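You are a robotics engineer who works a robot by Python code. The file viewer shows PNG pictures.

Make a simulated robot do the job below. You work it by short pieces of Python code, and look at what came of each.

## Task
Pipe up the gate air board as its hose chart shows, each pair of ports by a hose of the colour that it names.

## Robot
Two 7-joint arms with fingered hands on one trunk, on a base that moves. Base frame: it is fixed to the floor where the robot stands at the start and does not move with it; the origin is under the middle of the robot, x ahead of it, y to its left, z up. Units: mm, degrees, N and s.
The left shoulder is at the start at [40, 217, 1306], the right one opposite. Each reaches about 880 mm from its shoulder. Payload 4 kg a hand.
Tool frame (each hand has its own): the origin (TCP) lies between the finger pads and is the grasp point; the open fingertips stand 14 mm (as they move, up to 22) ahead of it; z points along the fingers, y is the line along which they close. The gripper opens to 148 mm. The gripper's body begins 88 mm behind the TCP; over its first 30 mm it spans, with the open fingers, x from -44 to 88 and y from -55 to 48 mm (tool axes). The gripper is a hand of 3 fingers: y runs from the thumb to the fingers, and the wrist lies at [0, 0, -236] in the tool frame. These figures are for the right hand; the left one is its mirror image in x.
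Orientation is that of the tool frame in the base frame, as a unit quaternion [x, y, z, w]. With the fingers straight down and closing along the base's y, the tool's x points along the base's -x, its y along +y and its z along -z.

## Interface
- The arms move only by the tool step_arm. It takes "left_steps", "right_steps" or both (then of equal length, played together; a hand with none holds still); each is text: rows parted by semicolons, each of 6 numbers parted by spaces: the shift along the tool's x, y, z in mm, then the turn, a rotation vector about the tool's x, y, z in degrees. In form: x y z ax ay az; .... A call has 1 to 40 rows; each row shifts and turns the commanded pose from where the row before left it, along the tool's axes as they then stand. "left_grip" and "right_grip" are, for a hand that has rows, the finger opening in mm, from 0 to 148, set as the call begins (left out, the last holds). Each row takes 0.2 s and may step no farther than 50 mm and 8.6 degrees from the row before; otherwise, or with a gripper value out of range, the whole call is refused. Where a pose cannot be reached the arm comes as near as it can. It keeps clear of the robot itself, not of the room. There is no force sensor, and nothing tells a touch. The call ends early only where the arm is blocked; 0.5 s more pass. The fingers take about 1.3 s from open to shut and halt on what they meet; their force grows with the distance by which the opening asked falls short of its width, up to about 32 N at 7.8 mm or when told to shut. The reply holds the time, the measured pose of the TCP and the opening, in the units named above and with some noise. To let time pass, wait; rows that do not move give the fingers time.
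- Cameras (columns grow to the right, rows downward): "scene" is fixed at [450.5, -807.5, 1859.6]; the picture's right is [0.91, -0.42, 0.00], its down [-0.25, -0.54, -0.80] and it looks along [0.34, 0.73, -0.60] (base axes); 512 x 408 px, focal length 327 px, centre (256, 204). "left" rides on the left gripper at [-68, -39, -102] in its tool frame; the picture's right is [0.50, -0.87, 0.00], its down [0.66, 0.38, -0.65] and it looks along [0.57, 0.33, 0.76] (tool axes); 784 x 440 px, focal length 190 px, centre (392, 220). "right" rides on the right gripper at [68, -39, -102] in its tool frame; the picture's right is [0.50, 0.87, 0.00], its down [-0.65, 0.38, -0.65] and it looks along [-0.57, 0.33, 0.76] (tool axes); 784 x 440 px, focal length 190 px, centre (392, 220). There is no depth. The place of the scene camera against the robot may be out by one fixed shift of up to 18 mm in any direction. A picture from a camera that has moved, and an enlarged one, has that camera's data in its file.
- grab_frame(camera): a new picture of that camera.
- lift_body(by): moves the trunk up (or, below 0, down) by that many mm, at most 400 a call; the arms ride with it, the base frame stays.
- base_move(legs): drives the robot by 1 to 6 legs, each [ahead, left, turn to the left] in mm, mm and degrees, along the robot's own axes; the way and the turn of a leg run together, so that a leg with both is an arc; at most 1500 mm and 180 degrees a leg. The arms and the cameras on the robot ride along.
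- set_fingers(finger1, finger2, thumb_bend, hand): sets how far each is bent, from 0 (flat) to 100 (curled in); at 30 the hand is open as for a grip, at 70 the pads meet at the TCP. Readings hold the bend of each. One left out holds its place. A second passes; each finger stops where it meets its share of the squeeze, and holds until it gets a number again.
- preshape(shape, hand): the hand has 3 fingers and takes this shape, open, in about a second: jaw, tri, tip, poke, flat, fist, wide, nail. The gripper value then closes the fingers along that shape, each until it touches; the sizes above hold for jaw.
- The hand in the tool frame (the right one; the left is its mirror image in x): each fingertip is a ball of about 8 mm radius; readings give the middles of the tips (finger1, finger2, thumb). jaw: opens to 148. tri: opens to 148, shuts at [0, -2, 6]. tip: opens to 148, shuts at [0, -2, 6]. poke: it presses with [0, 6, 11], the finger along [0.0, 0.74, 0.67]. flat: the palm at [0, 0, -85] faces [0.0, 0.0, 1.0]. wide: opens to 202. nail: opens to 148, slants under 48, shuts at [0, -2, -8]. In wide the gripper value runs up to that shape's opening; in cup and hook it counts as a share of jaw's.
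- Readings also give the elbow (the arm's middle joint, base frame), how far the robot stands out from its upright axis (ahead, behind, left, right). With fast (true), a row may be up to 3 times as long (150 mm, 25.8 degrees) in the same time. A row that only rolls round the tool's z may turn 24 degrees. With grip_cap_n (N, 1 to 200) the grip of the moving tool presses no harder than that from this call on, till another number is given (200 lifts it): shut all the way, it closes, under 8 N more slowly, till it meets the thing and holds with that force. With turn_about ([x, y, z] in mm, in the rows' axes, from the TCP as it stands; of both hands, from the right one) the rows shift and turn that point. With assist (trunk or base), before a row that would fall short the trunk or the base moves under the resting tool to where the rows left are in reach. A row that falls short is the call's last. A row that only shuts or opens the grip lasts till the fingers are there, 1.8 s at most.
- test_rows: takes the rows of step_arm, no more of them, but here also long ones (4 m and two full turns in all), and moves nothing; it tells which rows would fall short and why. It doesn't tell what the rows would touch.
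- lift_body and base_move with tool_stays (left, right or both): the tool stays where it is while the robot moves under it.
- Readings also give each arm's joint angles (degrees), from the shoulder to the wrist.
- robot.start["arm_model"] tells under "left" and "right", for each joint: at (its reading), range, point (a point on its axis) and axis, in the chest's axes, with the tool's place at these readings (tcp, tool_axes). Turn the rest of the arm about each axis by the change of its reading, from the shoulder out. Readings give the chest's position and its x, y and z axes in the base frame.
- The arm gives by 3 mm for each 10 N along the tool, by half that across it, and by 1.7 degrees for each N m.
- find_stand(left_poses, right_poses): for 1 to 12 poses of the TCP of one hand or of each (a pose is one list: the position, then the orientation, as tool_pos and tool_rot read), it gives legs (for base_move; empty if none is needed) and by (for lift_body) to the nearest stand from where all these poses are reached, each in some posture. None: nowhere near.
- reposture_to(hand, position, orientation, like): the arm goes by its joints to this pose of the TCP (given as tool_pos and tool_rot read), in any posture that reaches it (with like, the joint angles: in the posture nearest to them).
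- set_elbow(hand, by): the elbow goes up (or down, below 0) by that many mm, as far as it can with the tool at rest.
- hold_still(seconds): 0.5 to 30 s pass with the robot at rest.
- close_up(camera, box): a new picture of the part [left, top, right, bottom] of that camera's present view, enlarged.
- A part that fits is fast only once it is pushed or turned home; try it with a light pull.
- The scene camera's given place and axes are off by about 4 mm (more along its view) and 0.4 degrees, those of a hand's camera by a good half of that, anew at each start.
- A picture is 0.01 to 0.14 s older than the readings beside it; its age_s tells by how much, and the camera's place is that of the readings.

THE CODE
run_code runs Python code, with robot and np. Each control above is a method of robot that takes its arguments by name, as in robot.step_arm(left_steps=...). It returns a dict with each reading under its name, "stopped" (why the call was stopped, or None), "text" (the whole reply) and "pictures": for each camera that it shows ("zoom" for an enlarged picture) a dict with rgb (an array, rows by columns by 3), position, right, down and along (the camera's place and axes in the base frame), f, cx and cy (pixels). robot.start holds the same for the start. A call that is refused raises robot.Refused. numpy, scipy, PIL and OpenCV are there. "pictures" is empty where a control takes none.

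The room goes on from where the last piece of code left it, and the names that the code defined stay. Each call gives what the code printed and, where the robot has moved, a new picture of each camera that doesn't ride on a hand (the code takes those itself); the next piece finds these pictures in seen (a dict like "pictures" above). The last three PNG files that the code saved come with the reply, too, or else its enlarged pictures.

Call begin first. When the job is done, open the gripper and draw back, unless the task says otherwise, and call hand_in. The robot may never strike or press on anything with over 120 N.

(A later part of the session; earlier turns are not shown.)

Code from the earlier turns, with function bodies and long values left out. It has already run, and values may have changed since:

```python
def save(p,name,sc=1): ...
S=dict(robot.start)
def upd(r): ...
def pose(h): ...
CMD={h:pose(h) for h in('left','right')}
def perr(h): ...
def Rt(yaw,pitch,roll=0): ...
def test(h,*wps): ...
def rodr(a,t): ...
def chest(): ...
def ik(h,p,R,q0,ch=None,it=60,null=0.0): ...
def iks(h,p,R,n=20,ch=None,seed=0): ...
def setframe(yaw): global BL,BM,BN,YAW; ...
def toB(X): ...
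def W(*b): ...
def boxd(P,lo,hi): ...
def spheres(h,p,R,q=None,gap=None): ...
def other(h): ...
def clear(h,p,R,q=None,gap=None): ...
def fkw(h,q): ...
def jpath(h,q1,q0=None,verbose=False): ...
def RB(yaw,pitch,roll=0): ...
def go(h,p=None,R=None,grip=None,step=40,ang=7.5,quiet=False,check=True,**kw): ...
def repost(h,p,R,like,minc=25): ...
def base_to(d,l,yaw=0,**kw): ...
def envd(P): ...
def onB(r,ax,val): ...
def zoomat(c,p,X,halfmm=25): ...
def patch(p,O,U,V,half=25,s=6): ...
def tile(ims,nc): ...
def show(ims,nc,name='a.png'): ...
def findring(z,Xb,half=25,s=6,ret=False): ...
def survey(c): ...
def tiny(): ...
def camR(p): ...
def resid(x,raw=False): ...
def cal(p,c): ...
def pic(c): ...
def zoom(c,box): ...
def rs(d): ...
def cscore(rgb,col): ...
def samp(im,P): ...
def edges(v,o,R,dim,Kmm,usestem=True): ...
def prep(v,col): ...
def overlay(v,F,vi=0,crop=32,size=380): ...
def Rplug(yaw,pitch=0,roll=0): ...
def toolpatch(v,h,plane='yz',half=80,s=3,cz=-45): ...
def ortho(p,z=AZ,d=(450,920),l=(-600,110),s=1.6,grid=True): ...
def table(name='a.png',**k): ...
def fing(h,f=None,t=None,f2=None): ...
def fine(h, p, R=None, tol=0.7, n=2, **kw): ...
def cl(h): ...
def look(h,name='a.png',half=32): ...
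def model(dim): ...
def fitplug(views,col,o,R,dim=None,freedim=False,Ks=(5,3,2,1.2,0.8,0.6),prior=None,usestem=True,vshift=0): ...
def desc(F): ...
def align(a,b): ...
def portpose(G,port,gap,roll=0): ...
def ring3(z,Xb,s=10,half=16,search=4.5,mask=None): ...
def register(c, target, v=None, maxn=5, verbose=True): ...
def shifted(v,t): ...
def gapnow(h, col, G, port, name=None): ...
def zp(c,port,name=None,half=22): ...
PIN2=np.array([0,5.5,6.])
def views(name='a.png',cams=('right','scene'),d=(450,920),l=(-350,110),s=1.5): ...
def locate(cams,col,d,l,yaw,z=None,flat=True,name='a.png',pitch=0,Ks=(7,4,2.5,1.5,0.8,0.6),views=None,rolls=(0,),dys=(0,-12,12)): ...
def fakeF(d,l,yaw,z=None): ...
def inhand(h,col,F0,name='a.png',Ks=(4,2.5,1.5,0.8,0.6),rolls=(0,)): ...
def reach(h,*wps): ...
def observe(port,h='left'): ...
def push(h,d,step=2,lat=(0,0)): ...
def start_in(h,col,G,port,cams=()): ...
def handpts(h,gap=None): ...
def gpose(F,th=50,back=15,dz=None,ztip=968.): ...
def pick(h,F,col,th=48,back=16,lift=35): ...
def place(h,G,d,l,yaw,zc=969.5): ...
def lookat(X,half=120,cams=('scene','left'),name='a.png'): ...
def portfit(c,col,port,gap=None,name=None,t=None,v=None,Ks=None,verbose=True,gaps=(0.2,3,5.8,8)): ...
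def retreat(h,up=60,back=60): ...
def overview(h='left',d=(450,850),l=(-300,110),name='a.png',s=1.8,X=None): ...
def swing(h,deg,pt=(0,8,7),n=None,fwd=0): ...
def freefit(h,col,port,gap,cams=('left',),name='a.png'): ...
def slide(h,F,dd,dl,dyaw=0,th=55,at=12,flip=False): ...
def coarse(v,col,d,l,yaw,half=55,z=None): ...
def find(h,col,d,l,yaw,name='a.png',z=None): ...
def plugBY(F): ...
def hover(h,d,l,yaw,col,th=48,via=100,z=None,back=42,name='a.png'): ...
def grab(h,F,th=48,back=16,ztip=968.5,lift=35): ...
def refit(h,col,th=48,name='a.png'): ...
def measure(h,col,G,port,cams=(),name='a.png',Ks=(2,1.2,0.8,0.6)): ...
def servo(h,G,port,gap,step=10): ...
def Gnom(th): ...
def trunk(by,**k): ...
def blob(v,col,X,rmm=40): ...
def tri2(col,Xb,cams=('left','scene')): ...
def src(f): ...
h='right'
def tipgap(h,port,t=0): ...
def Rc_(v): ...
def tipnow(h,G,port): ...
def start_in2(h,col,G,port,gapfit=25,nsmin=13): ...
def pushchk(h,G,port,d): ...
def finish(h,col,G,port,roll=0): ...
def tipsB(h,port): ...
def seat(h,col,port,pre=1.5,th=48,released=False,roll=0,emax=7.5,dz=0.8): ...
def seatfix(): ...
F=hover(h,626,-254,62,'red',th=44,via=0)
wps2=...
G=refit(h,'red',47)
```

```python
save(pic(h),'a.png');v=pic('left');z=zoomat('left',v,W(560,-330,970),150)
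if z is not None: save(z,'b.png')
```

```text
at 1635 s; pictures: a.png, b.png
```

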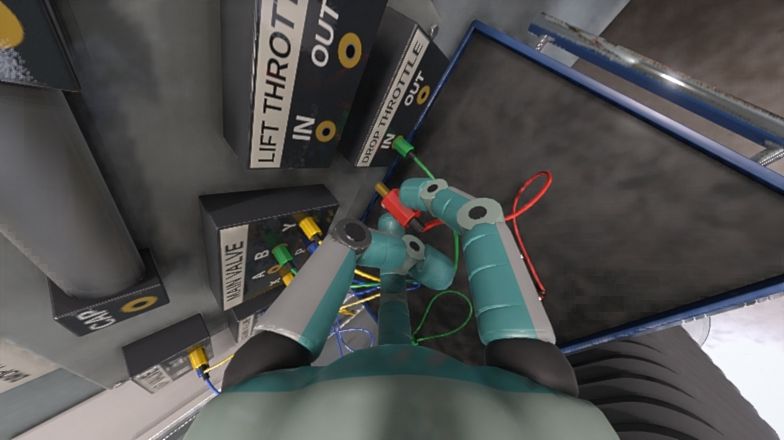

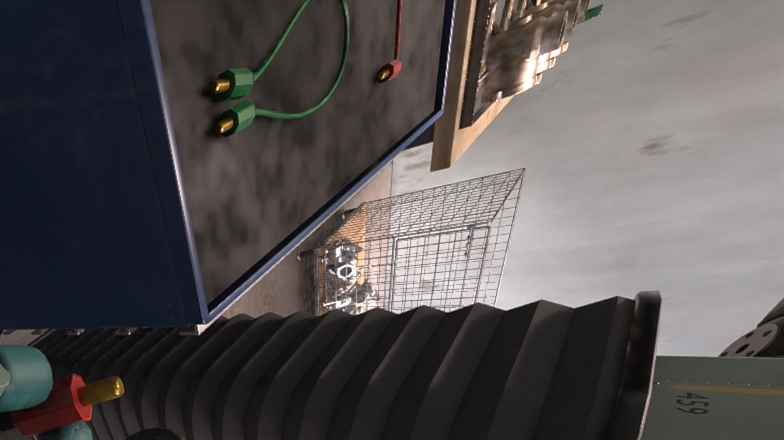

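```python
G=inhand(h,'red',G,rolls=(0,-12,12),name=None)
go(h,*portpose(G,'LI',45,0),step=15,quiet=True);G=measure(h,'red',G,'LI')
G=start_in2(h,'red',G,'LI');print(cl(h))
```

```text
inhand th=47.3 side=-2.1 back=13.0 dx=2.0 tips above axis=3.9 ot=[ 1.36 -1.81 17.73] n=[52] ns=[29] inl=52 med=0.04
tip-port [-26.82   4.18  -0.11] (own [-26.82   4.18  -0.11]) yaw -0.2 up -0.1 th 47.0 n [53] ns [29] med 0.05 t [1.2 1.  0.6]
tip-port [-10.8   -0.69   0.48] (own [-10.8   -0.69   0.48]) yaw -0.4 up 1.1 th 48.3 n [52] ns [29] med 0.05 t [ 1.3  1.3 -0.1]
tip [-3.7  0.7 -0.4]
tip [-3.7  0.5 -0.1]
push 7.2 err [ 2.9  2.9 -0.2]; [ 3.4 -0.4  0.2] [0.7 5.2 6.2]
[250. 273.  15.  56. 176. 589.]
at 1640 s; pictures: scene, a.png
```

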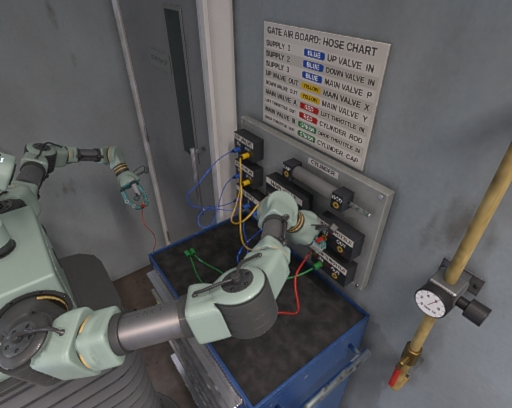

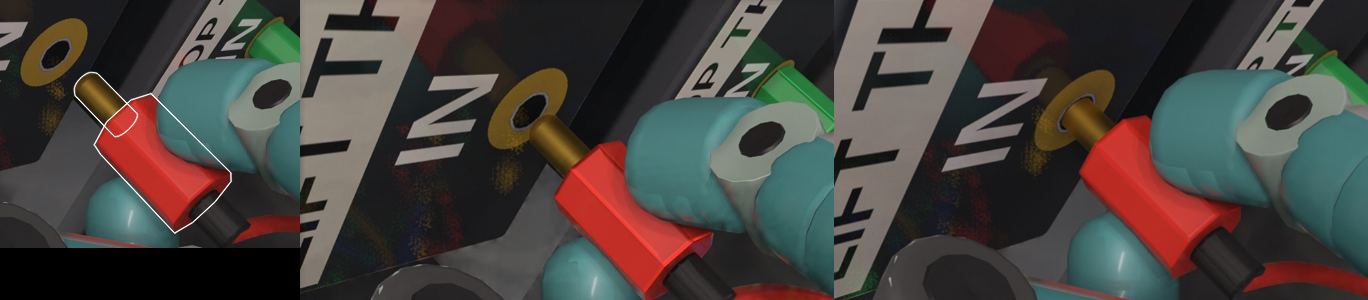

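```python
F=finish(h,'red',G,'LI')
```

```text
push 3.0 err [ 1.4  0.8 -0.5]; [ 5.5 -0.3  0.6] [0.7 5.2 6.2]
push 2.5 err [ 2.2  1.3 -1. ]; [ 8.2 -0.3  0.4] [0.2 5.8 6.4]
push 1.5 err [ 1.2  1.3 -0.8]; LI right front-port [-6.32 -0.16 -0.38] yaw/up [0.4  1.18] n [60] inl 56 t [-0.39 -0.1   0.65]
tips [-16.    1.8   0.4]
push 5.0 err [-0.8  2.2 -0.2]; gap 5.6 (42) tips [-14.1  -0.4   0.1]
push 4.0 err [-0.7  2.3 -0.5]; gap 4.3 (44) tips [-10.3   1.1  -0.1]
push 3.0 err [0.6 1.8 0.1]; gap 4.3 (29) tips [-8.6  0.8 -3.2]
push 2.5 err [-1.5  2.  -1.2]; gap 2.2 (33) tips [-4.1  0.6  0.2]
push 2.0 err [-1.   1.9  0.6]; gap -1.9 (24) tips [-4.8 -1.3 -0.9]
push 2.0 err [-2.   2.6 -1.3]; gap 4.0 (29) tips [-4.8 -0.2 -1.5]
push 2.0 err [-6.1  2.8 -2.4]; gap 0.4 (35) tips [-5.7  2.2 -1.6]

LI right front-port [ 0.38  0.   -0.01] yaw/up [-0.33  0.04] n [47] inl 44 t [-0.8   0.18 -0.15]
LI SEATED
at 1659 s; pictures: scene, a.png
```

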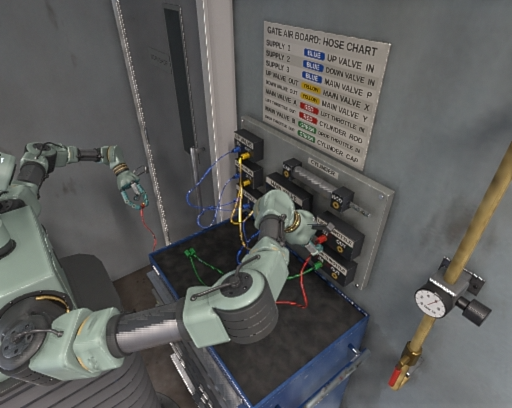

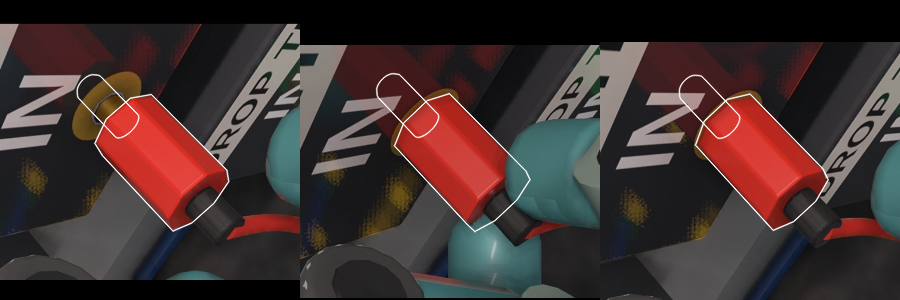

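```python
retreat(h,up=60,back=70)
go(h,W(610,-440,1260),RB(55,48),quiet=True);go(h,W(550,-440,1160),RB(100,48),quiet=True)
overview(h,d=(470,800),l=(-520,-180),name='a.png',s=2.5);print(S[h+'_joint angles']);save(pic(h),'c.png')
```

```text
[100.7, 64.6, -103.2, 97.9, -70.2, 85.2, -100.1]
at 1665 s; pictures: scene, a.png, c.png
```

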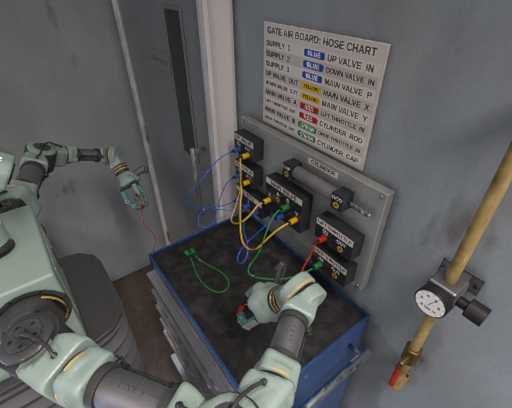

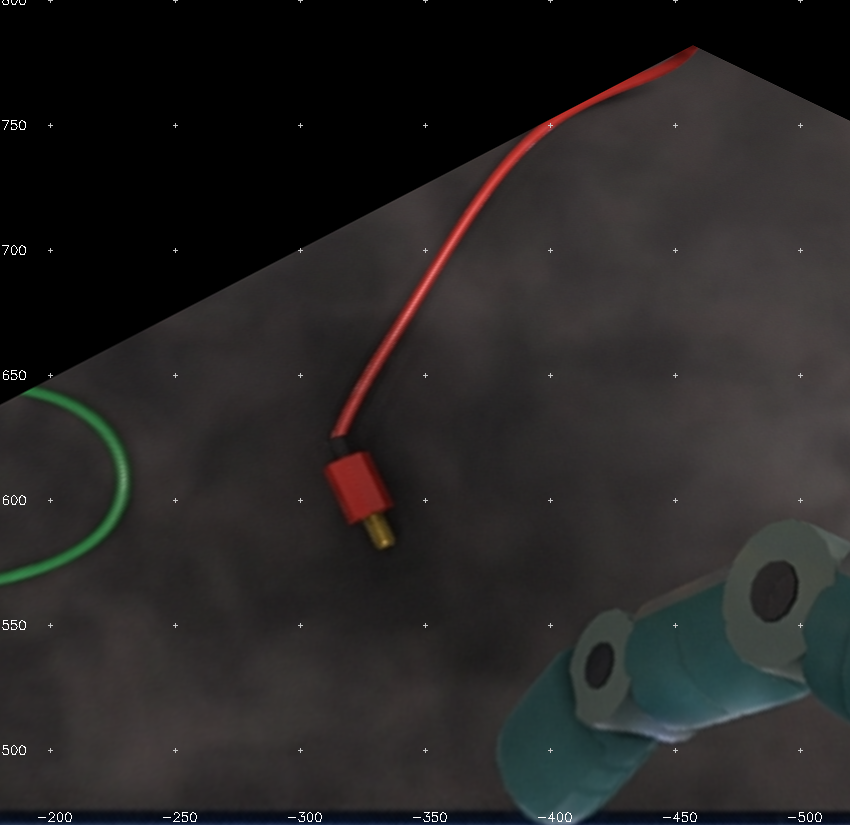

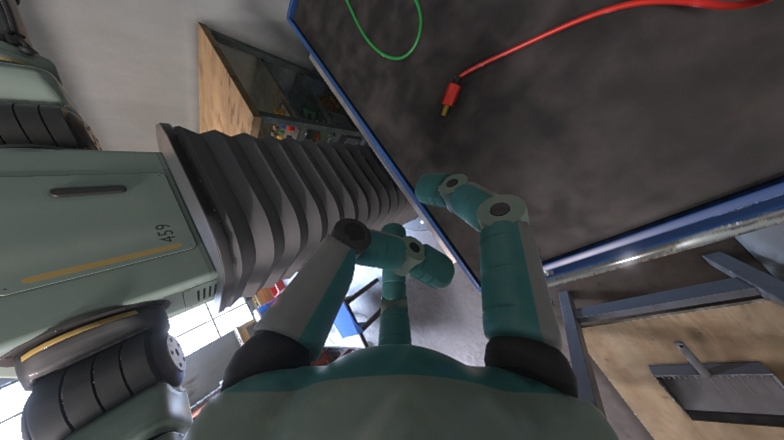

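```python
go(h,W(560,-370,1110),RB(60,65),quiet=True)
p,R=gpose(fakeF(617,-318,25),th=75,back=12);go(h,p-50*R[:,2],R,quiet=True)
F=find(h,'red',595,-328,205);print(plugBY(F),S[h+'_joint angles'],cl(h));save(pic(h),'c.png')
```

```text
coarse [ 595.2 -327.7  205. ]
o=[ 594.1  -328.69  966.54] yaw=-153.4 pitch=-1.8 roll=3.5 n=[52] ns=[0] rms=0.05 med=0.04 inl 52
o=[ 593.91 -328.28  965.47] yaw=-155.2 pitch=2.4 roll=2.8 n=[52] ns=[0] rms=0.04 med=0.03 inl 52
(np.float64(594.0979981559394), np.float64(-328.68682226592847), np.float64(-153.44077241308548)) [96.4, 36.5, -113.5, 113.2, -126.6, 71.7, 37.3] [ 47.  70. 189. 229. 281. 541.]
at 1670 s; pictures: scene, a.png, c.png
```

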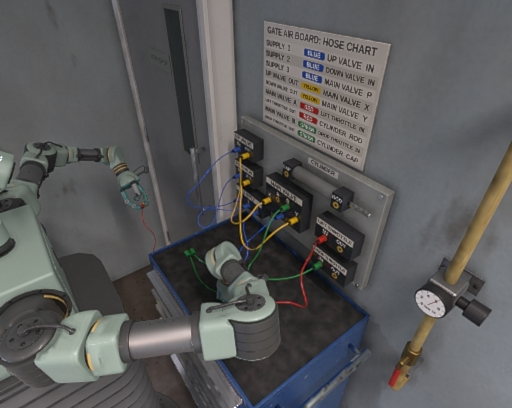

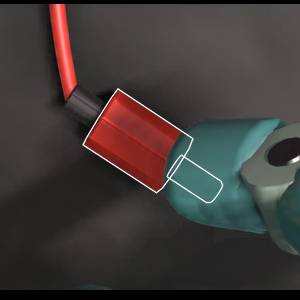

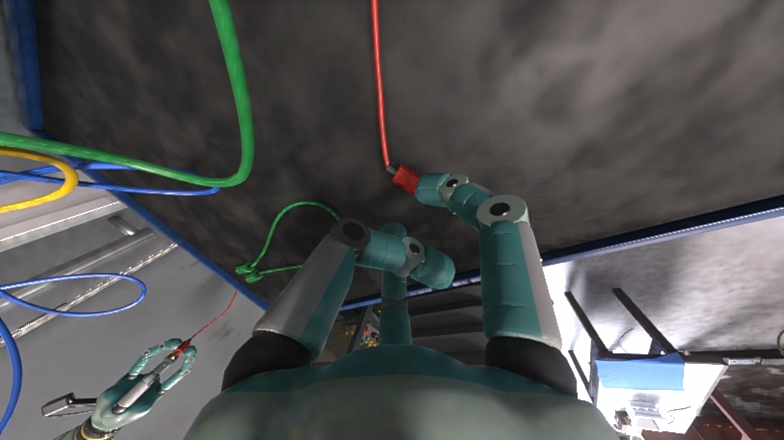

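```python
def revF(F):
    d,l,y=plugBY(F);a=np.radians(y);return fakeF(d-24.1*np.cos(a),l-24.1*np.sin(a),y+180)
Fr=revF(F);p,R=gpose(Fr,th=80,back=12,ztip=968.5)
pe,Re=gpose(fakeF(545+12*np.cos(np.radians(-70)),-320+12*np.sin(np.radians(-70)),-70),th=80,back=12,ztip=969.5)
t_=test(h,(p,R),(p+[0,0,15],R),((p+pe)/2+[0,0,15],RB(-22,80)),(pe+[0,0,15],Re),(pe,Re),(pe+[0,0,60],Re));print(t_[:300],clear(h,pe,Re).round())
assert 'every row' in t_
grab(h,Fr,th=80,back=12,lift=15)
go(h,(p+pe)/2+[0,0,15],RB(-22,80),step=15,ang=6,quiet=True);go(h,pe+[0,0,15],Re,step=15,ang=6,quiet=True);go(h,pe,Re,step=6,quiet=True)
upd(robot.set_fingers(hand=h,finger1=61,finger2=61));go(h,pe+[0,0,60],Re,step=15,quiet=True)
go(h,W(550,-370,1100),RB(20,70),quiet=True);go(h,W(550,-400,1100),RB(100,48),quiet=True)
overview(h,d=(470,720),l=(-480,-200),name='a.png',s=2.5);print(S[h+'_joint angles'])
```

```text
every row is in reach
right fingertips at the last pose, as now bent (base frame): [[583.0, -204.0, 1029.0], [620.0, -181.0, 1029.0], [588.0, -172.0, 1070.0]] [  2.  25. 260. 301. 395. 498.]
at grasp [-0.17  0.2   1.07] tips z [np.float64(969.7), np.float64(970.9)] pinch width 21.2 [ 4.6  -6.25  3.9 ]
[93.9, 60.5, -106.3, 101.0, -68.5, 70.5, -95.0]
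at 1693 s; pictures: scene, a.png
```

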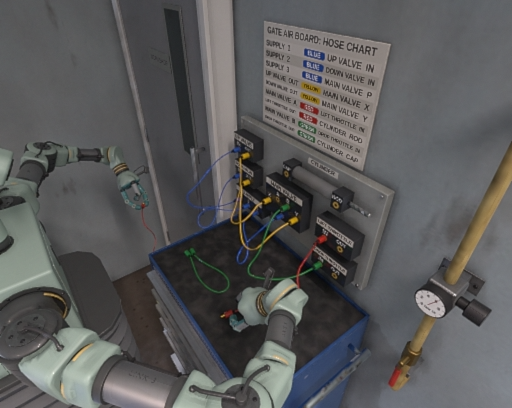

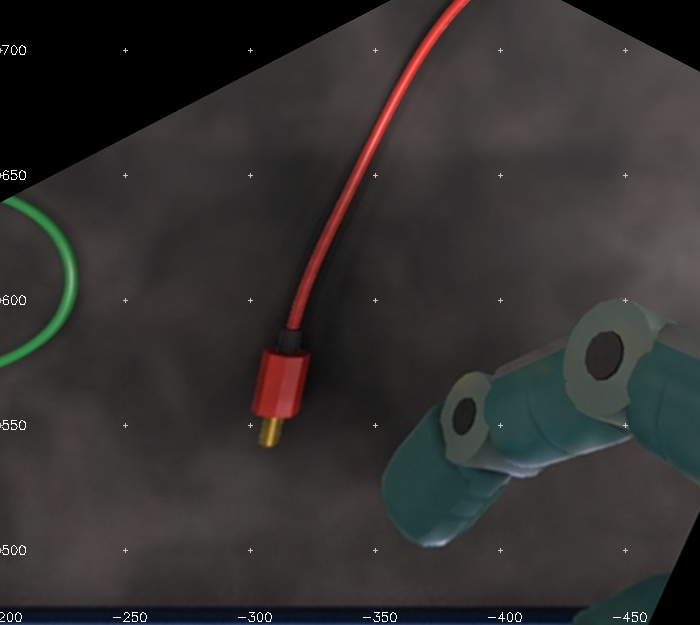

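```python
def arcpush(h,C,ph0,ph1,rad=30,th=60,dyaw=None,zt=970.0,n=5):
    sg=np.sign(ph1-ph0);u=lambda a:np.array([np.cos(np.radians(a)),np.sin(np.radians(a))])
    upd(robot.set_fingers(hand=h,finger1=69,finger2=69));wp=[]
    for ph,off in [(ph0,30)]+[(x,16) for x in np.linspace(ph0,ph1,n)]:
        c=np.array(C)+rad*u(ph)-off*u(ph+90*sg);R=RB(ph+90*sg,th);wp.append((W(c[0],c[1],zt)-R@PIN2,R))
    t_=test(h,(wp[0][0]+[0,0,40],wp[0][1]),*wp);print(t_[:250])
    if 'every row' not in t_: raise RuntimeError('reach')
    go(h,wp[0][0]+[0,0,30],wp[0][1],quiet=True);e=perr(h)[0];e[2]=np.clip(e[2],-1,1)
    for p,R in wp: go(h,p-0.7*e,R,step=8,ang=5,quiet=True)
    go(h,CMD[h][0]-6*CMD[h][1][:,2]+[0,0,30],step=12,quiet=True);upd(robot.set_fingers(hand=h,finger1=61,finger2=61))
arcpush(h,(590,-316),170,108,th=65)
go(h,W(560,-390,1090),RB(100,48),quiet=True)
overview(h,d=(470,720),l=(-480,-200),name='a.png',s=2.5);print(S[h+'_joint angles'])
```

```text
every row is in reach
right fingertips at the last pose, as now bent (base frame): [[621.0, -171.0, 970.0], [612.0, -155.0, 970.0], [582.0, -183.0, 1001.0]]
[89.8, 58.5, -101.5, 98.9, -71.0, 71.9, -93.9]
at 1712 s; pictures: scene, a.png
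```

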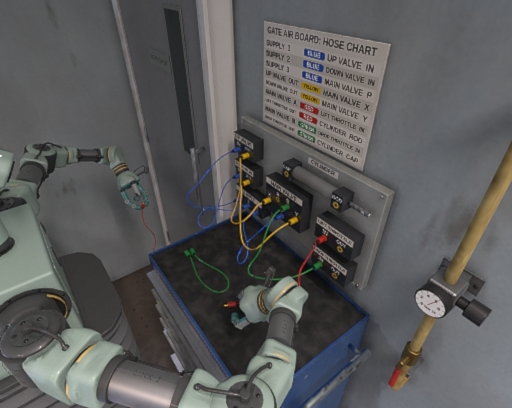

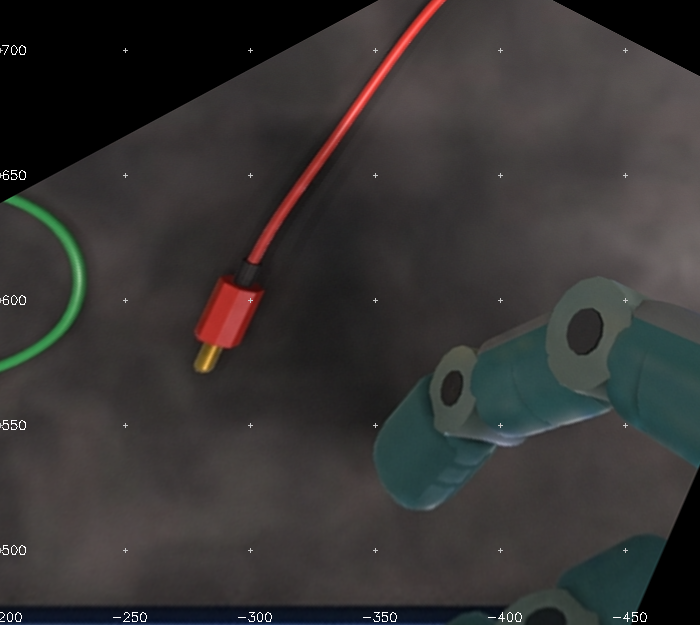

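```python
go(h,W(560,-330,1080),RB(30,65),quiet=True)
p,R=gpose(fakeF(605,-296,-25),th=68,back=12);print(test(h,(p-50*R[:,2],R),(p,R),(p+W(-62,85,0),RB(-40,68)))[:250])
go(h,p-50*R[:,2],R,quiet=True)
F=find(h,'red',583,-286,155);print(plugBY(F),S[h+'_joint angles'],cl(h))
```

```text
every row is in reach
right fingertips at the last pose, as now bent (base frame): [[554.0, -102.0, 967.0], [573.0, -65.0, 967.0], [535.0, -69.0, 1002.0]]
coarse [ 584.5 -286.6  155. ]
o=[ 583.9  -286.44  966.97] yaw=156.0 pitch=-3.2 roll=8.2 n=[59] ns=[2] rms=0.05 med=0.03 inl 59
o=[ 583.93 -286.42  966.94] yaw=156.0 pitch=-3.3 roll=8.2 n=[59] ns=[2] rms=0.04 med=0.03 inl 59
(np.float64(583.8953657072085), np.float64(-286.4350672533428), np.float64(155.9590094619427)) [90.4, 22.7, -107.1, 116.1, -149.3, 104.3, 90.0] [ 47.  70. 249. 289. 278. 434.]
at 1718 s; pictures: scene, a.png
```

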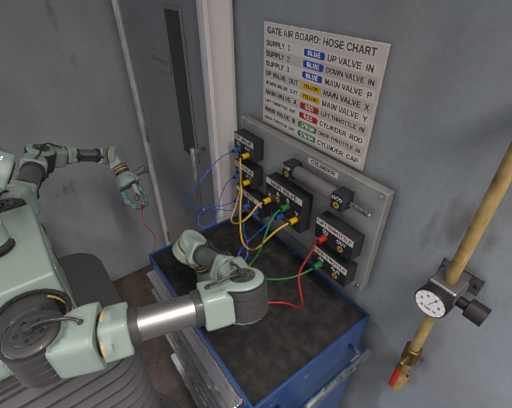

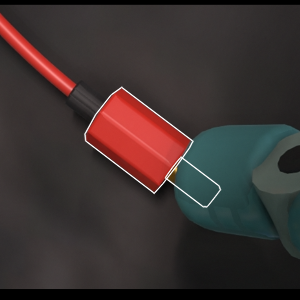

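```python
Fr=revF(F);TH_=64;p,R=gpose(Fr,th=TH_,back=13,ztip=968.)
for ye in (-55,-45,-35):
    pe,Re=gpose(fakeF(530+12*np.cos(np.radians(ye)),-215+12*np.sin(np.radians(ye)),ye),th=TH_,back=13,ztip=969.5)
    pm_=(W(535,-265,0)+[0,0,p[2]+8],RB(-35,TH_))
    t_=test(h,(p,R),pm_,(pe+[0,0,8],Re),(pe,Re),(pe+[0,0,60],Re));print(ye,t_[:200],clear(h,pe,Re).round())
    if 'every row' in t_: break
assert 'every row' in t_
grab(h,Fr,th=TH_,back=13,ztip=968.,lift=8)
go(h,*pm_,step=15,ang=5,quiet=True);go(h,pe+[0,0,8],Re,step=15,ang=5,quiet=True);go(h,pe,Re,step=6,quiet=True);print(S[h+'_fingertips'])
upd(robot.set_fingers(hand=h,finger1=61,finger2=61));go(h,pe+[0,0,60],Re,step=15,quiet=True)
go(h,W(530,-280,1100),RB(20,70),quiet=True);go(h,W(540,-310,1100),RB(100,48),quiet=True)
overview(h,d=(470,720),l=(-400,-120),name='a.png',s=2.5);print(S[h+'_joint angles'])
```

```text
-55 every row is in reach
right fingertips at the last pose, as now bent (base frame): [[548.0, -109.0, 1029.0], [576.0, -78.0, 1029.0], [536.0, -70.0, 1062.0]] [  3.  26. 296. 335. 513. 348.]
at grasp [-0.17  1.49  1.26] tips z [np.float64(970.1), np.float64(969.3)] pinch width 27.6 [4.6  2.5  4.65]
[[-2.2, 13.0, 3.2], [1.8, -1.8, -2.0], [-0.3, 27.9, -38.0]]
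[94.0, 52.2, -105.9, 108.7, -71.0, 58.8, -76.4]
at 1740 s; pictures: scene, a.png
```

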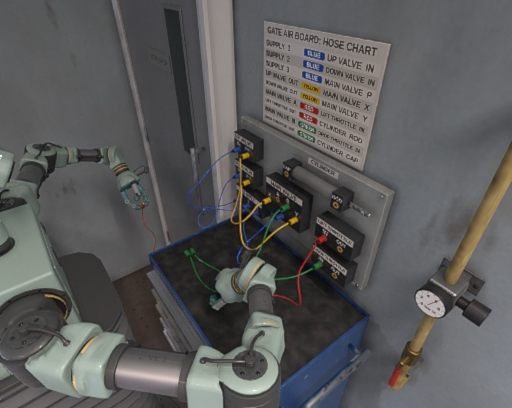

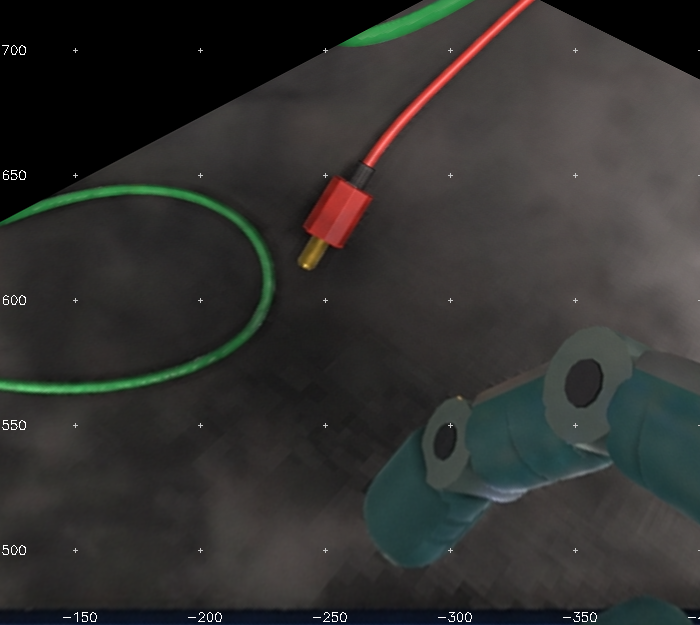

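```python
def slide2(h,F,path,th=58,at=12,flip=False,press=2.4,zmin=975.5):
    upd(robot.set_fingers(hand=h,finger1=69,finger2=69))
    a=F['R'][:,0];R=Rt(np.degrees(np.arctan2(a[1],a[0]))+180*flip,th);c=F['o']-at*a;c[2]=988
    p=c-R@np.array([0,5,6.]);go(h,p+[0,0,15],R,step=15,quiet=True);e=perr(h)[0];go(h,p-e,R,quiet=True,step=8)
    go(h,CMD[h][0]-[0,0,988-zmin],quiet=True,step=3,check=False)
    pm,Rm=pose(h);print('slide contact',[toB(pm+Rm@t).round(1) for t in S[h+'_fingertips'][:2]])
    for dd,dl,dyaw in path:
        Rn=rodr([0,0,1],np.radians(dyaw))@CMD[h][1]
        go(h,CMD[h][0]+W(dd,dl,0)+(CMD[h][1]-Rn)@np.array([0,5,6.]),Rn,step=6,ang=3,quiet=True)
        pm,Rm=pose(h);print('  ',[toB(pm+Rm@t).round(1) for t in S[h+'_fingertips'][:2]])
go(h,W(560,-280,1080),RB(30,62),quiet=True)
p,R=gpose(fakeF(645,-260,-28),th=60,back=12);print(test(h,(p-50*R[:,2],R),(p,R),(p+W(-100,-10,0),R),(p+W(-100,45,0),RB(-45,60)))[:250])
go(h,p-50*R[:,2],R,quiet=True)
F=find(h,'red',624,-249,152);print(plugBY(F),S[h+'_joint angles'],cl(h));save(pic(h),'c.png')
```

```text
every row is in reach
right fingertips at the last pose, as now bent (base frame): [[554.0, -106.0, 967.0], [577.0, -69.0, 967.0], [536.0, -68.0, 997.0]]
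coarse [ 627.3 -249.1  143. ]
o=[ 626.04 -249.65  966.53] yaw=149.1 pitch=-2.2 roll=-5.9 n=[60] ns=[4] rms=0.06 med=0.02 inl 58
o=[ 626.09 -249.6   966.56] yaw=149.2 pitch=-2.3 roll=4.9 n=[60] ns=[4] rms=0.05 med=0.03 inl 59
(np.float64(626.0910329392075), np.float64(-249.5972897826335), np.float64(149.17630666954705)) [94.2, 11.3, -114.1, 107.7, -150.2, 102.8, 98.5] [ 42.  65. 221. 261. 305. 395.]
at 1746 s; pictures: scene, a.png, c.png
```

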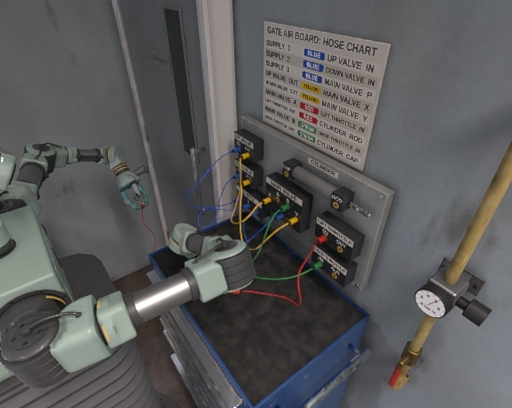

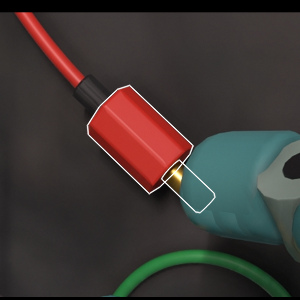

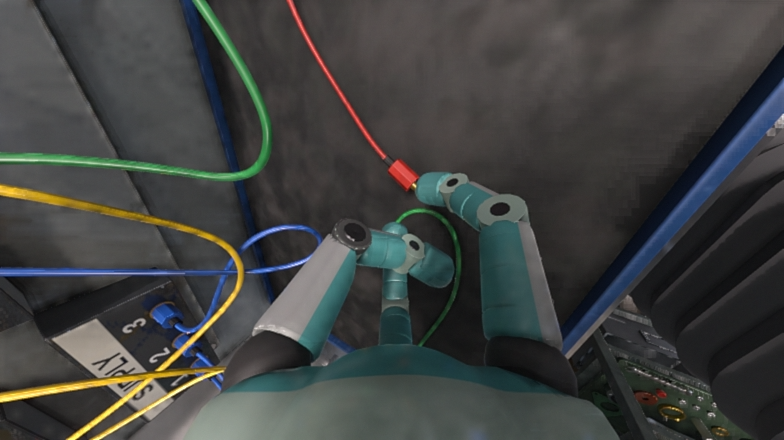

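```python
slide2(h,F,[(-50,-8,0),(-50,0,0)],th=60,at=12,flip=True,zmin=976)
save(pic(h),'c.png')
```

```text
slide contact [array([ 633.8, -259.9,  984.9]), array([ 638.7, -244.7,  980.8])]
   [array([ 583.1, -269.2,  975.3]), array([ 591.4, -254.3,  976.7])]
   [array([ 534.3, -269.1,  975.6]), array([ 542.7, -254.3,  977. ])]
at 1756 s; pictures: scene, c.png
```

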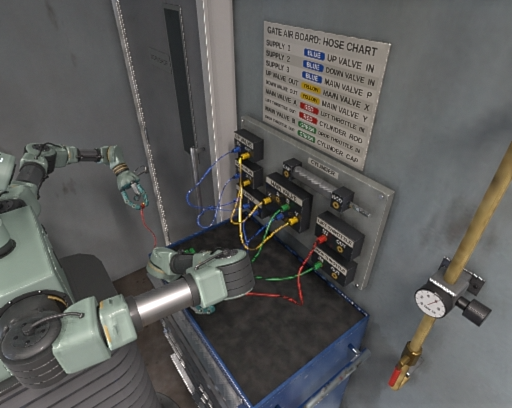

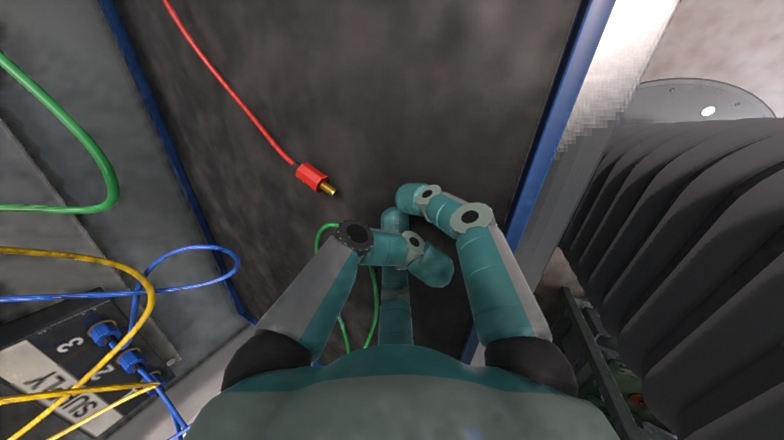

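```python
go(h,CMD[h][0]+[0,0,25],quiet=True);upd(robot.set_fingers(hand=h,finger1=61,finger2=61))
p,R=gpose(fakeF(622,-262,-25),th=62,back=12);go(h,p-45*R[:,2],R,quiet=True)
F=find(h,'red',601,-254,155);print(plugBY(F));save(pic(h),'c.png')
```

```text
coarse [ 618.1 -265.5  156.3]
o=[ 617.4  -265.07  965.45] yaw=157.5 pitch=-1.6 roll=-2.4 n=[87] ns=[25] rms=0.06 med=0.02 inl 86
(np.float64(617.3951408314584), np.float64(-265.0718697525486), np.float64(157.53699380303013))
at 1759 s; pictures: scene, a.png, c.png
```

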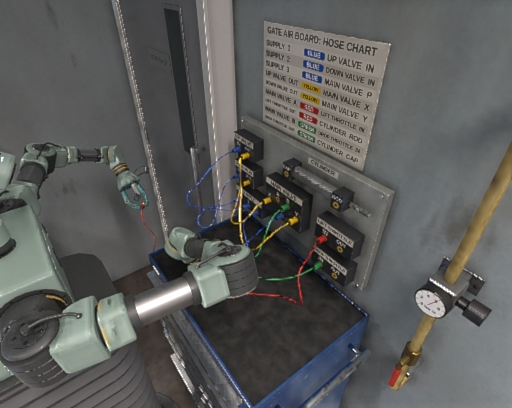

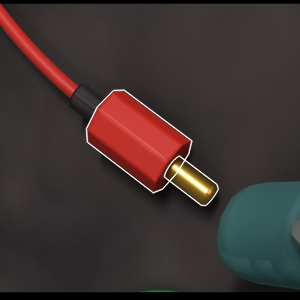

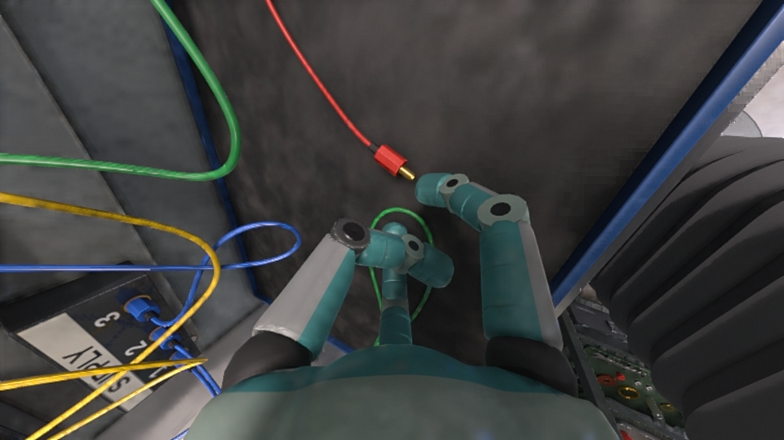

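```python
d_,l_,y_=plugBY(F);u=lambda a:np.array([np.cos(np.radians(a)),np.sin(np.radians(a))])
def tp(c,yaw,th=62,zt=969.0): 
    R=RB(yaw,th);return W(c[0],c[1],zt)-R@PIN2,R
c0=np.array([d_,l_])-35*u(y_)
wp=[tp(c0,y_-180),tp(c0+35*u(y_+8),y_-180),tp((578,-262),-25),tp((556,-240),-42),tp((546,-222),-52)]
t_=test(h,*wp);print(t_[:200]);assert 'every row' in t_
p,R=wp[0];go(h,p+[0,0,25],R,quiet=True);e=perr(h)[0];e[2]=np.clip(e[2],-1,1)
go(h,p-0.7*e,R,step=6,quiet=True);upd(robot.set_fingers(hand=h,finger1=70,finger2=70));print(S[h+'_fingertips'])
pm,Rm=pose(h);print([toB(pm+Rm@t).round(1) for t in S[h+'_fingertips'][:2]])
for p,R in wp[1:]: go(h,p-0.7*e,R,step=7,ang=4,quiet=True)
print(S[h+'_fingertips']);v=pic(h);save(zoomat(h,v,pose(h)[0],50),'b.png')
upd(robot.set_fingers(hand=h,finger1=61,finger2=61));go(h,CMD[h][0]+[0,0,50],step=15,quiet=True)
go(h,W(530,-280,1090),RB(20,70),quiet=True);go(h,W(540,-310,1100),RB(100,48),quiet=True)
overview(h,d=(470,720),l=(-400,-120),name='a.png',s=2.5);print(S[h+'_joint angles'])
```

```text
every row is in reach
right fingertips at the last pose, as now bent (base frame): [[564.0, -112.0, 966.0], [591.0, -79.0, 966.0], [551.0, -74.0, 997.0]]
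[[13.3, 6.4, 6.7], [-8.0, 5.8, 6.4], [-0.1, 27.1, -40.2]]
[array([ 646.2, -286.6,  969.9]), array([ 654.5, -267. ,  970.4])]
[[9.2, 5.5, 8.2], [-12.7, 5.0, 8.1], [0.6, 27.6, -40.2]]
[94.2, 52.3, -105.8, 108.4, -70.4, 59.2, -77.1]
at 1779 s; pictures: scene, b.png, a.png
```

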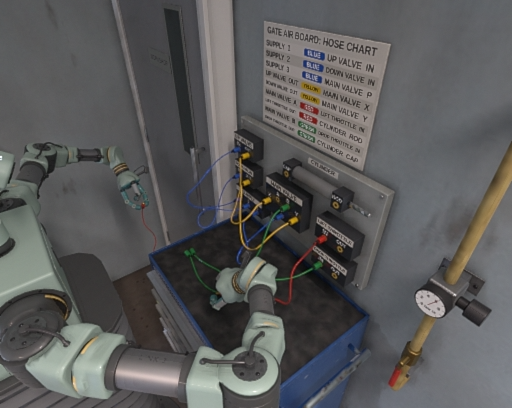

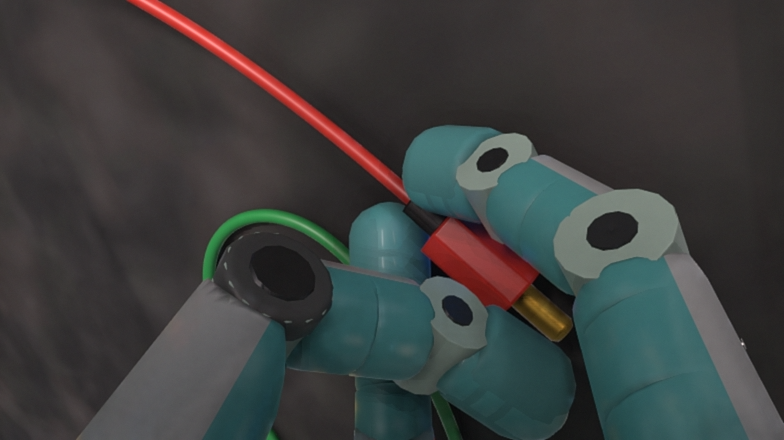

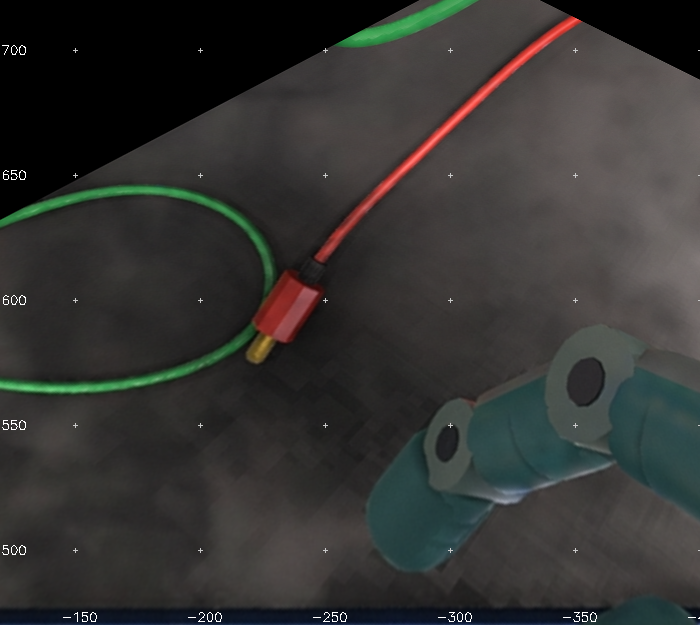

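```python
go(h,W(560,-290,1080),RB(30,64),quiet=True)
wp=[tp((633,-262),-40,66),tp((606,-320),-50,68),tp((594,-380),-62,70),tp((600,-430),-75,72),tp((615,-455),-85,72)]
t_=test(h,(wp[0][0]+[0,0,40],wp[0][1]),*wp,(wp[-1][0]+[0,0,60],wp[-1][1]));print(t_[:300]);print([clear(h,*w).round() for w in wp])
assert 'every row' in t_
p,R=wp[0];go(h,p+[0,0,40],R,quiet=True);F=find(h,'red',587,-229,148,name=None);print(plugBY(F),S[h+'_joint angles'])
overview(h,d=(540,720),l=(-340,-170),name='a.png',s=4)
```

```text
every row is in reach
right fingertips at the last pose, as now bent (base frame): [[679.0, -312.0, 1028.0], [719.0, -299.0, 1028.0], [690.0, -278.0, 1065.0]]
[array([ -1.,  22., 201., 239., 403., 452.]), array([ -1.,  22., 220., 261., 376., 484.]), array([ -1.,  22., 224., 264., 335., 532.]), array([ -0.,  23., 209., 248., 290., 587.]), array([ -0.,  23., 189., 226., 263., 621.])]
coarse [ 591.6 -230.   150.9]
o=[ 586.55 -229.54  966.05] yaw=145.8 pitch=-0.1 roll=-2.7 n=[38] ns=[6] rms=0.07 med=0.06 inl 37
o=[ 586.56 -229.52  966.05] yaw=145.8 pitch=-0.3 roll=-2.6 n=[37] ns=[5] rms=0.07 med=0.06 inl 35
(np.float64(586.5524113011519), np.float64(-229.54284305438108), np.float64(145.78812984323497)) [92.2, 13.6, -110.3, 98.1, -141.9, 101.9, 97.2]
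at 1785 s; pictures: scene, a.png
```

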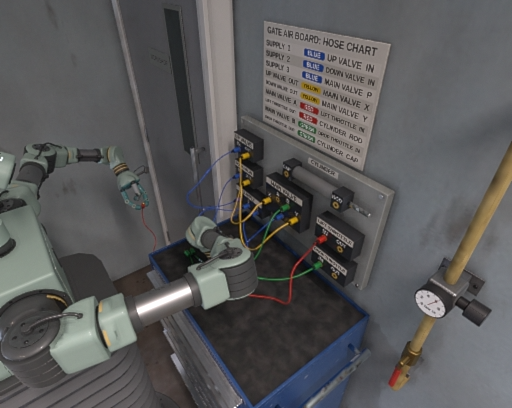

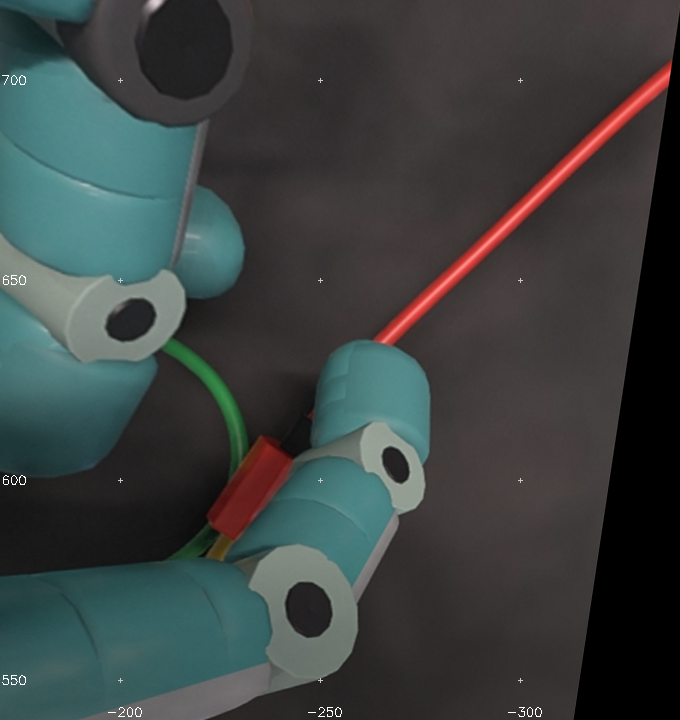

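```python
wp[0]=tp((627,-256),-38,66)
p,R=wp[0];go(h,p+[0,0,22],R,quiet=True);e=perr(h)[0];e[2]=np.clip(e[2],-1,1)
go(h,p-0.7*e-[0,0,0.7],R,step=6,quiet=True);upd(robot.set_fingers(hand=h,finger1=71,finger2=71));print(S[h+'_fingertips'])
pm,Rm=pose(h);print([toB(pm+Rm@t).round(1) for t in S[h+'_fingertips'][:2]])
for p,R in wp[1:]: go(h,p-0.7*e-[0,0,0.3],R,step=10,ang=4,quiet=True)
print(S[h+'_fingertips']);v=pic(h);save(v,'b.png')
upd(robot.set_fingers(hand=h,finger1=61,finger2=61));go(h,CMD[h][0]+[0,0,60],step=15,quiet=True)
go(h,W(570,-450,1090),RB(10,70),quiet=True);go(h,W(570,-500,1100),RB(90,48),quiet=True)
overview(h,d=(500,780),l=(-560,-280),name='a.png',s=2.5);print(S[h+'_joint angles'])
```

```text
[[9.5, 6.2, 5.0], [-9.1, 4.2, 6.1], [0.1, 27.7, -38.2]]
[array([ 620.6, -261.9,  970. ]), array([ 633.7, -248.6,  969.7])]
[[8.1, 3.9, 5.0], [-8.7, 3.3, 4.5], [0.4, 28.8, -39.9]]
[96.4, 68.0, -108.3, 90.6, -67.2, 78.1, -103.8]
at 1806 s; pictures: scene, b.png, a.png
```

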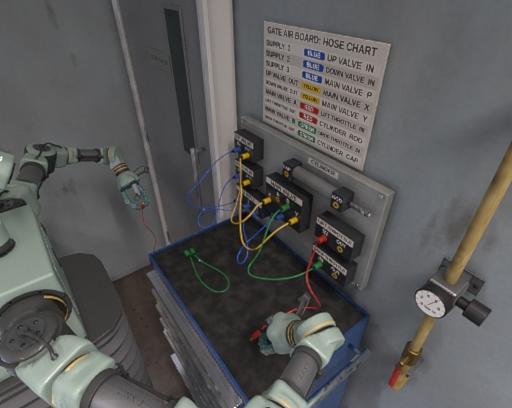

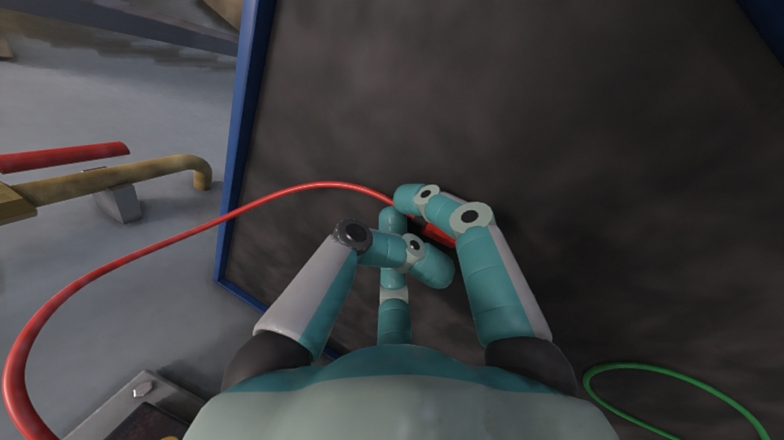

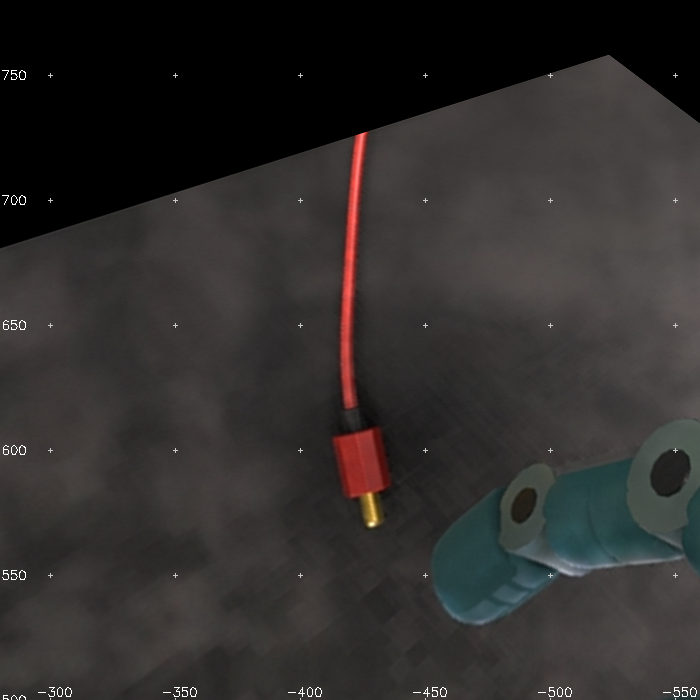

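```python
F=find(h,'red',583,-427,190);print(plugBY(F))
p,R=gpose(F,th=52,back=15,ztip=968.5);ph=p-42*R[:,2]
wps=[(W(580,-470,1130),RB(140,55)),(ph+[0,0,70],R),(ph,R),(p,R)]
print(test(h,*wps)[:400]);print([clear(h,*w).round() for w in wps])
for q,m in iks(h,p,R,n=30): print(q.round(),round(m))
c0,C0=chest()
for dy,dl_,dd_ in [(15,0,0),(25,0,0),(25,-100,0),(35,-150,0),(0,-150,0)]:
    Rz=rodr([0,0,1],np.radians(dy));ch=(c0+W(dd_,dl_,0),Rz@C0);q=S['right_joint angles']
    for w in wps: q,e,m=ik(h,w[0],w[1],q,ch=ch,null=0.5)
    print(dy,dl_,q.round(),round(e,4),round(m))
```

```text
coarse [ 583.1 -427.5  191.9]
o=[ 583.47 -426.87  965.64] yaw=-169.7 pitch=2.3 roll=-6.3 n=[106] ns=[36] rms=0.08 med=0.05 inl 100
(np.float64(583.4678465175016), np.float64(-426.866890302841), np.float64(-169.6641608151205))
right hand would fall short: row 2, 3, 4 (row 2: joint 7 at its end (1 is at the shoulder); short by 61.0 mm and 40.0 degrees; another posture of the arm reaches the last pose; with assist the robot looks for a place from which the rows are in reach)
right fingertips at the last pose, as now bent (base frame): [[671.0, -264.0, 967.0], [684.0, -298.0, 972.0], [717.0, -268.0, 993.0]]
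[array([150., 173., 120., 156., 113., 707.]), array([103., 126.,  37.,  77., 237., 640.]), array([ 33.,  56.,  37.,  77., 237., 628.]), array([ -0.,  23.,  62., 103., 236., 626.])]
[  83.   18. -115.   45. -112.  129.  148.] 24
[  78.   19. -100.   45.  156. -139.   70.] 8
[  80.  -19.  106.   45.  -74. -126.   10.] 4
[ 79. -19. 103.  45.  18. 128.  99.] 4
15 0 [  92.   40. -130.   69.  -90.  108. -172.] 0.3504 0
25 0 [  94.   56. -131.   80.  -92.  105. -172.] 0.2441 0
25 -100 [  87.   48. -117.   79.  -95.  109. -172.] 0.0763 0
35 -150 [  80.   58. -106.   86.  -99.  109. -168.] 0.0001 4
0 -150 [  84.   -3. -128.   33.  -90.  125. -172.] 0.5673 0
at 1806 s; pictures: scene, a.png
```

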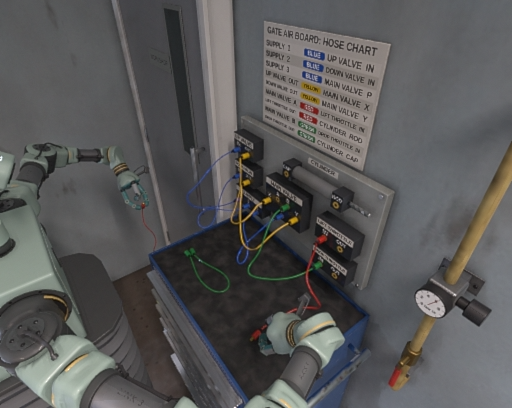

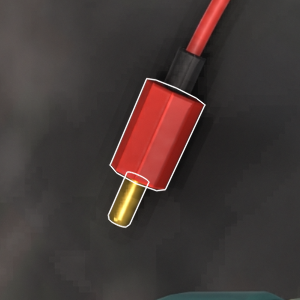

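```python
wps=[(W(560,-450,1170),RB(20,65)),(W(560,-440,1170),RB(-50,70)),(W(560,-430,1150),RB(-110,65)),(W(580,-427,1100),RB(-170,56)),(ph+[0,0,30],R),(ph,R),(p,R)]
t_=test(h,*wps);print(t_[:400]);print([clear(h,*w).round() for w in wps])
assert 'every row' in t_
for w in wps[:5]: go(h,*w,quiet=True)
print(S[h+'_joint angles'],cl(h));save(pic(h),'c.png');lookat((700,-400,1080),half=200,cams=('scene',),name='b.png')
```

```text
every row is in reach
right fingertips at the last pose, as now bent (base frame): [[671.0, -264.0, 968.0], [684.0, -298.0, 972.0], [717.0, -269.0, 993.0]]
[array([191., 214., 256., 296., 251., 630.]), array([192., 215., 266., 306., 313., 553.]), array([171., 194., 205., 246., 315., 561.]), array([120., 143.,  90., 130., 237., 616.]), array([ 63.,  86.,  37.,  77., 237., 633.]), array([ 33.,  56.,  37.,  77., 237., 628.]), array([ -0.,  23.,  62., 103., 236., 626.])]
[88.4, 15.5, -114.0, 41.0, -119.6, 142.2, 137.4] [ 64.  87.  34.  75. 236. 534.]
at 1818 s; pictures: scene, c.png, b.png
```

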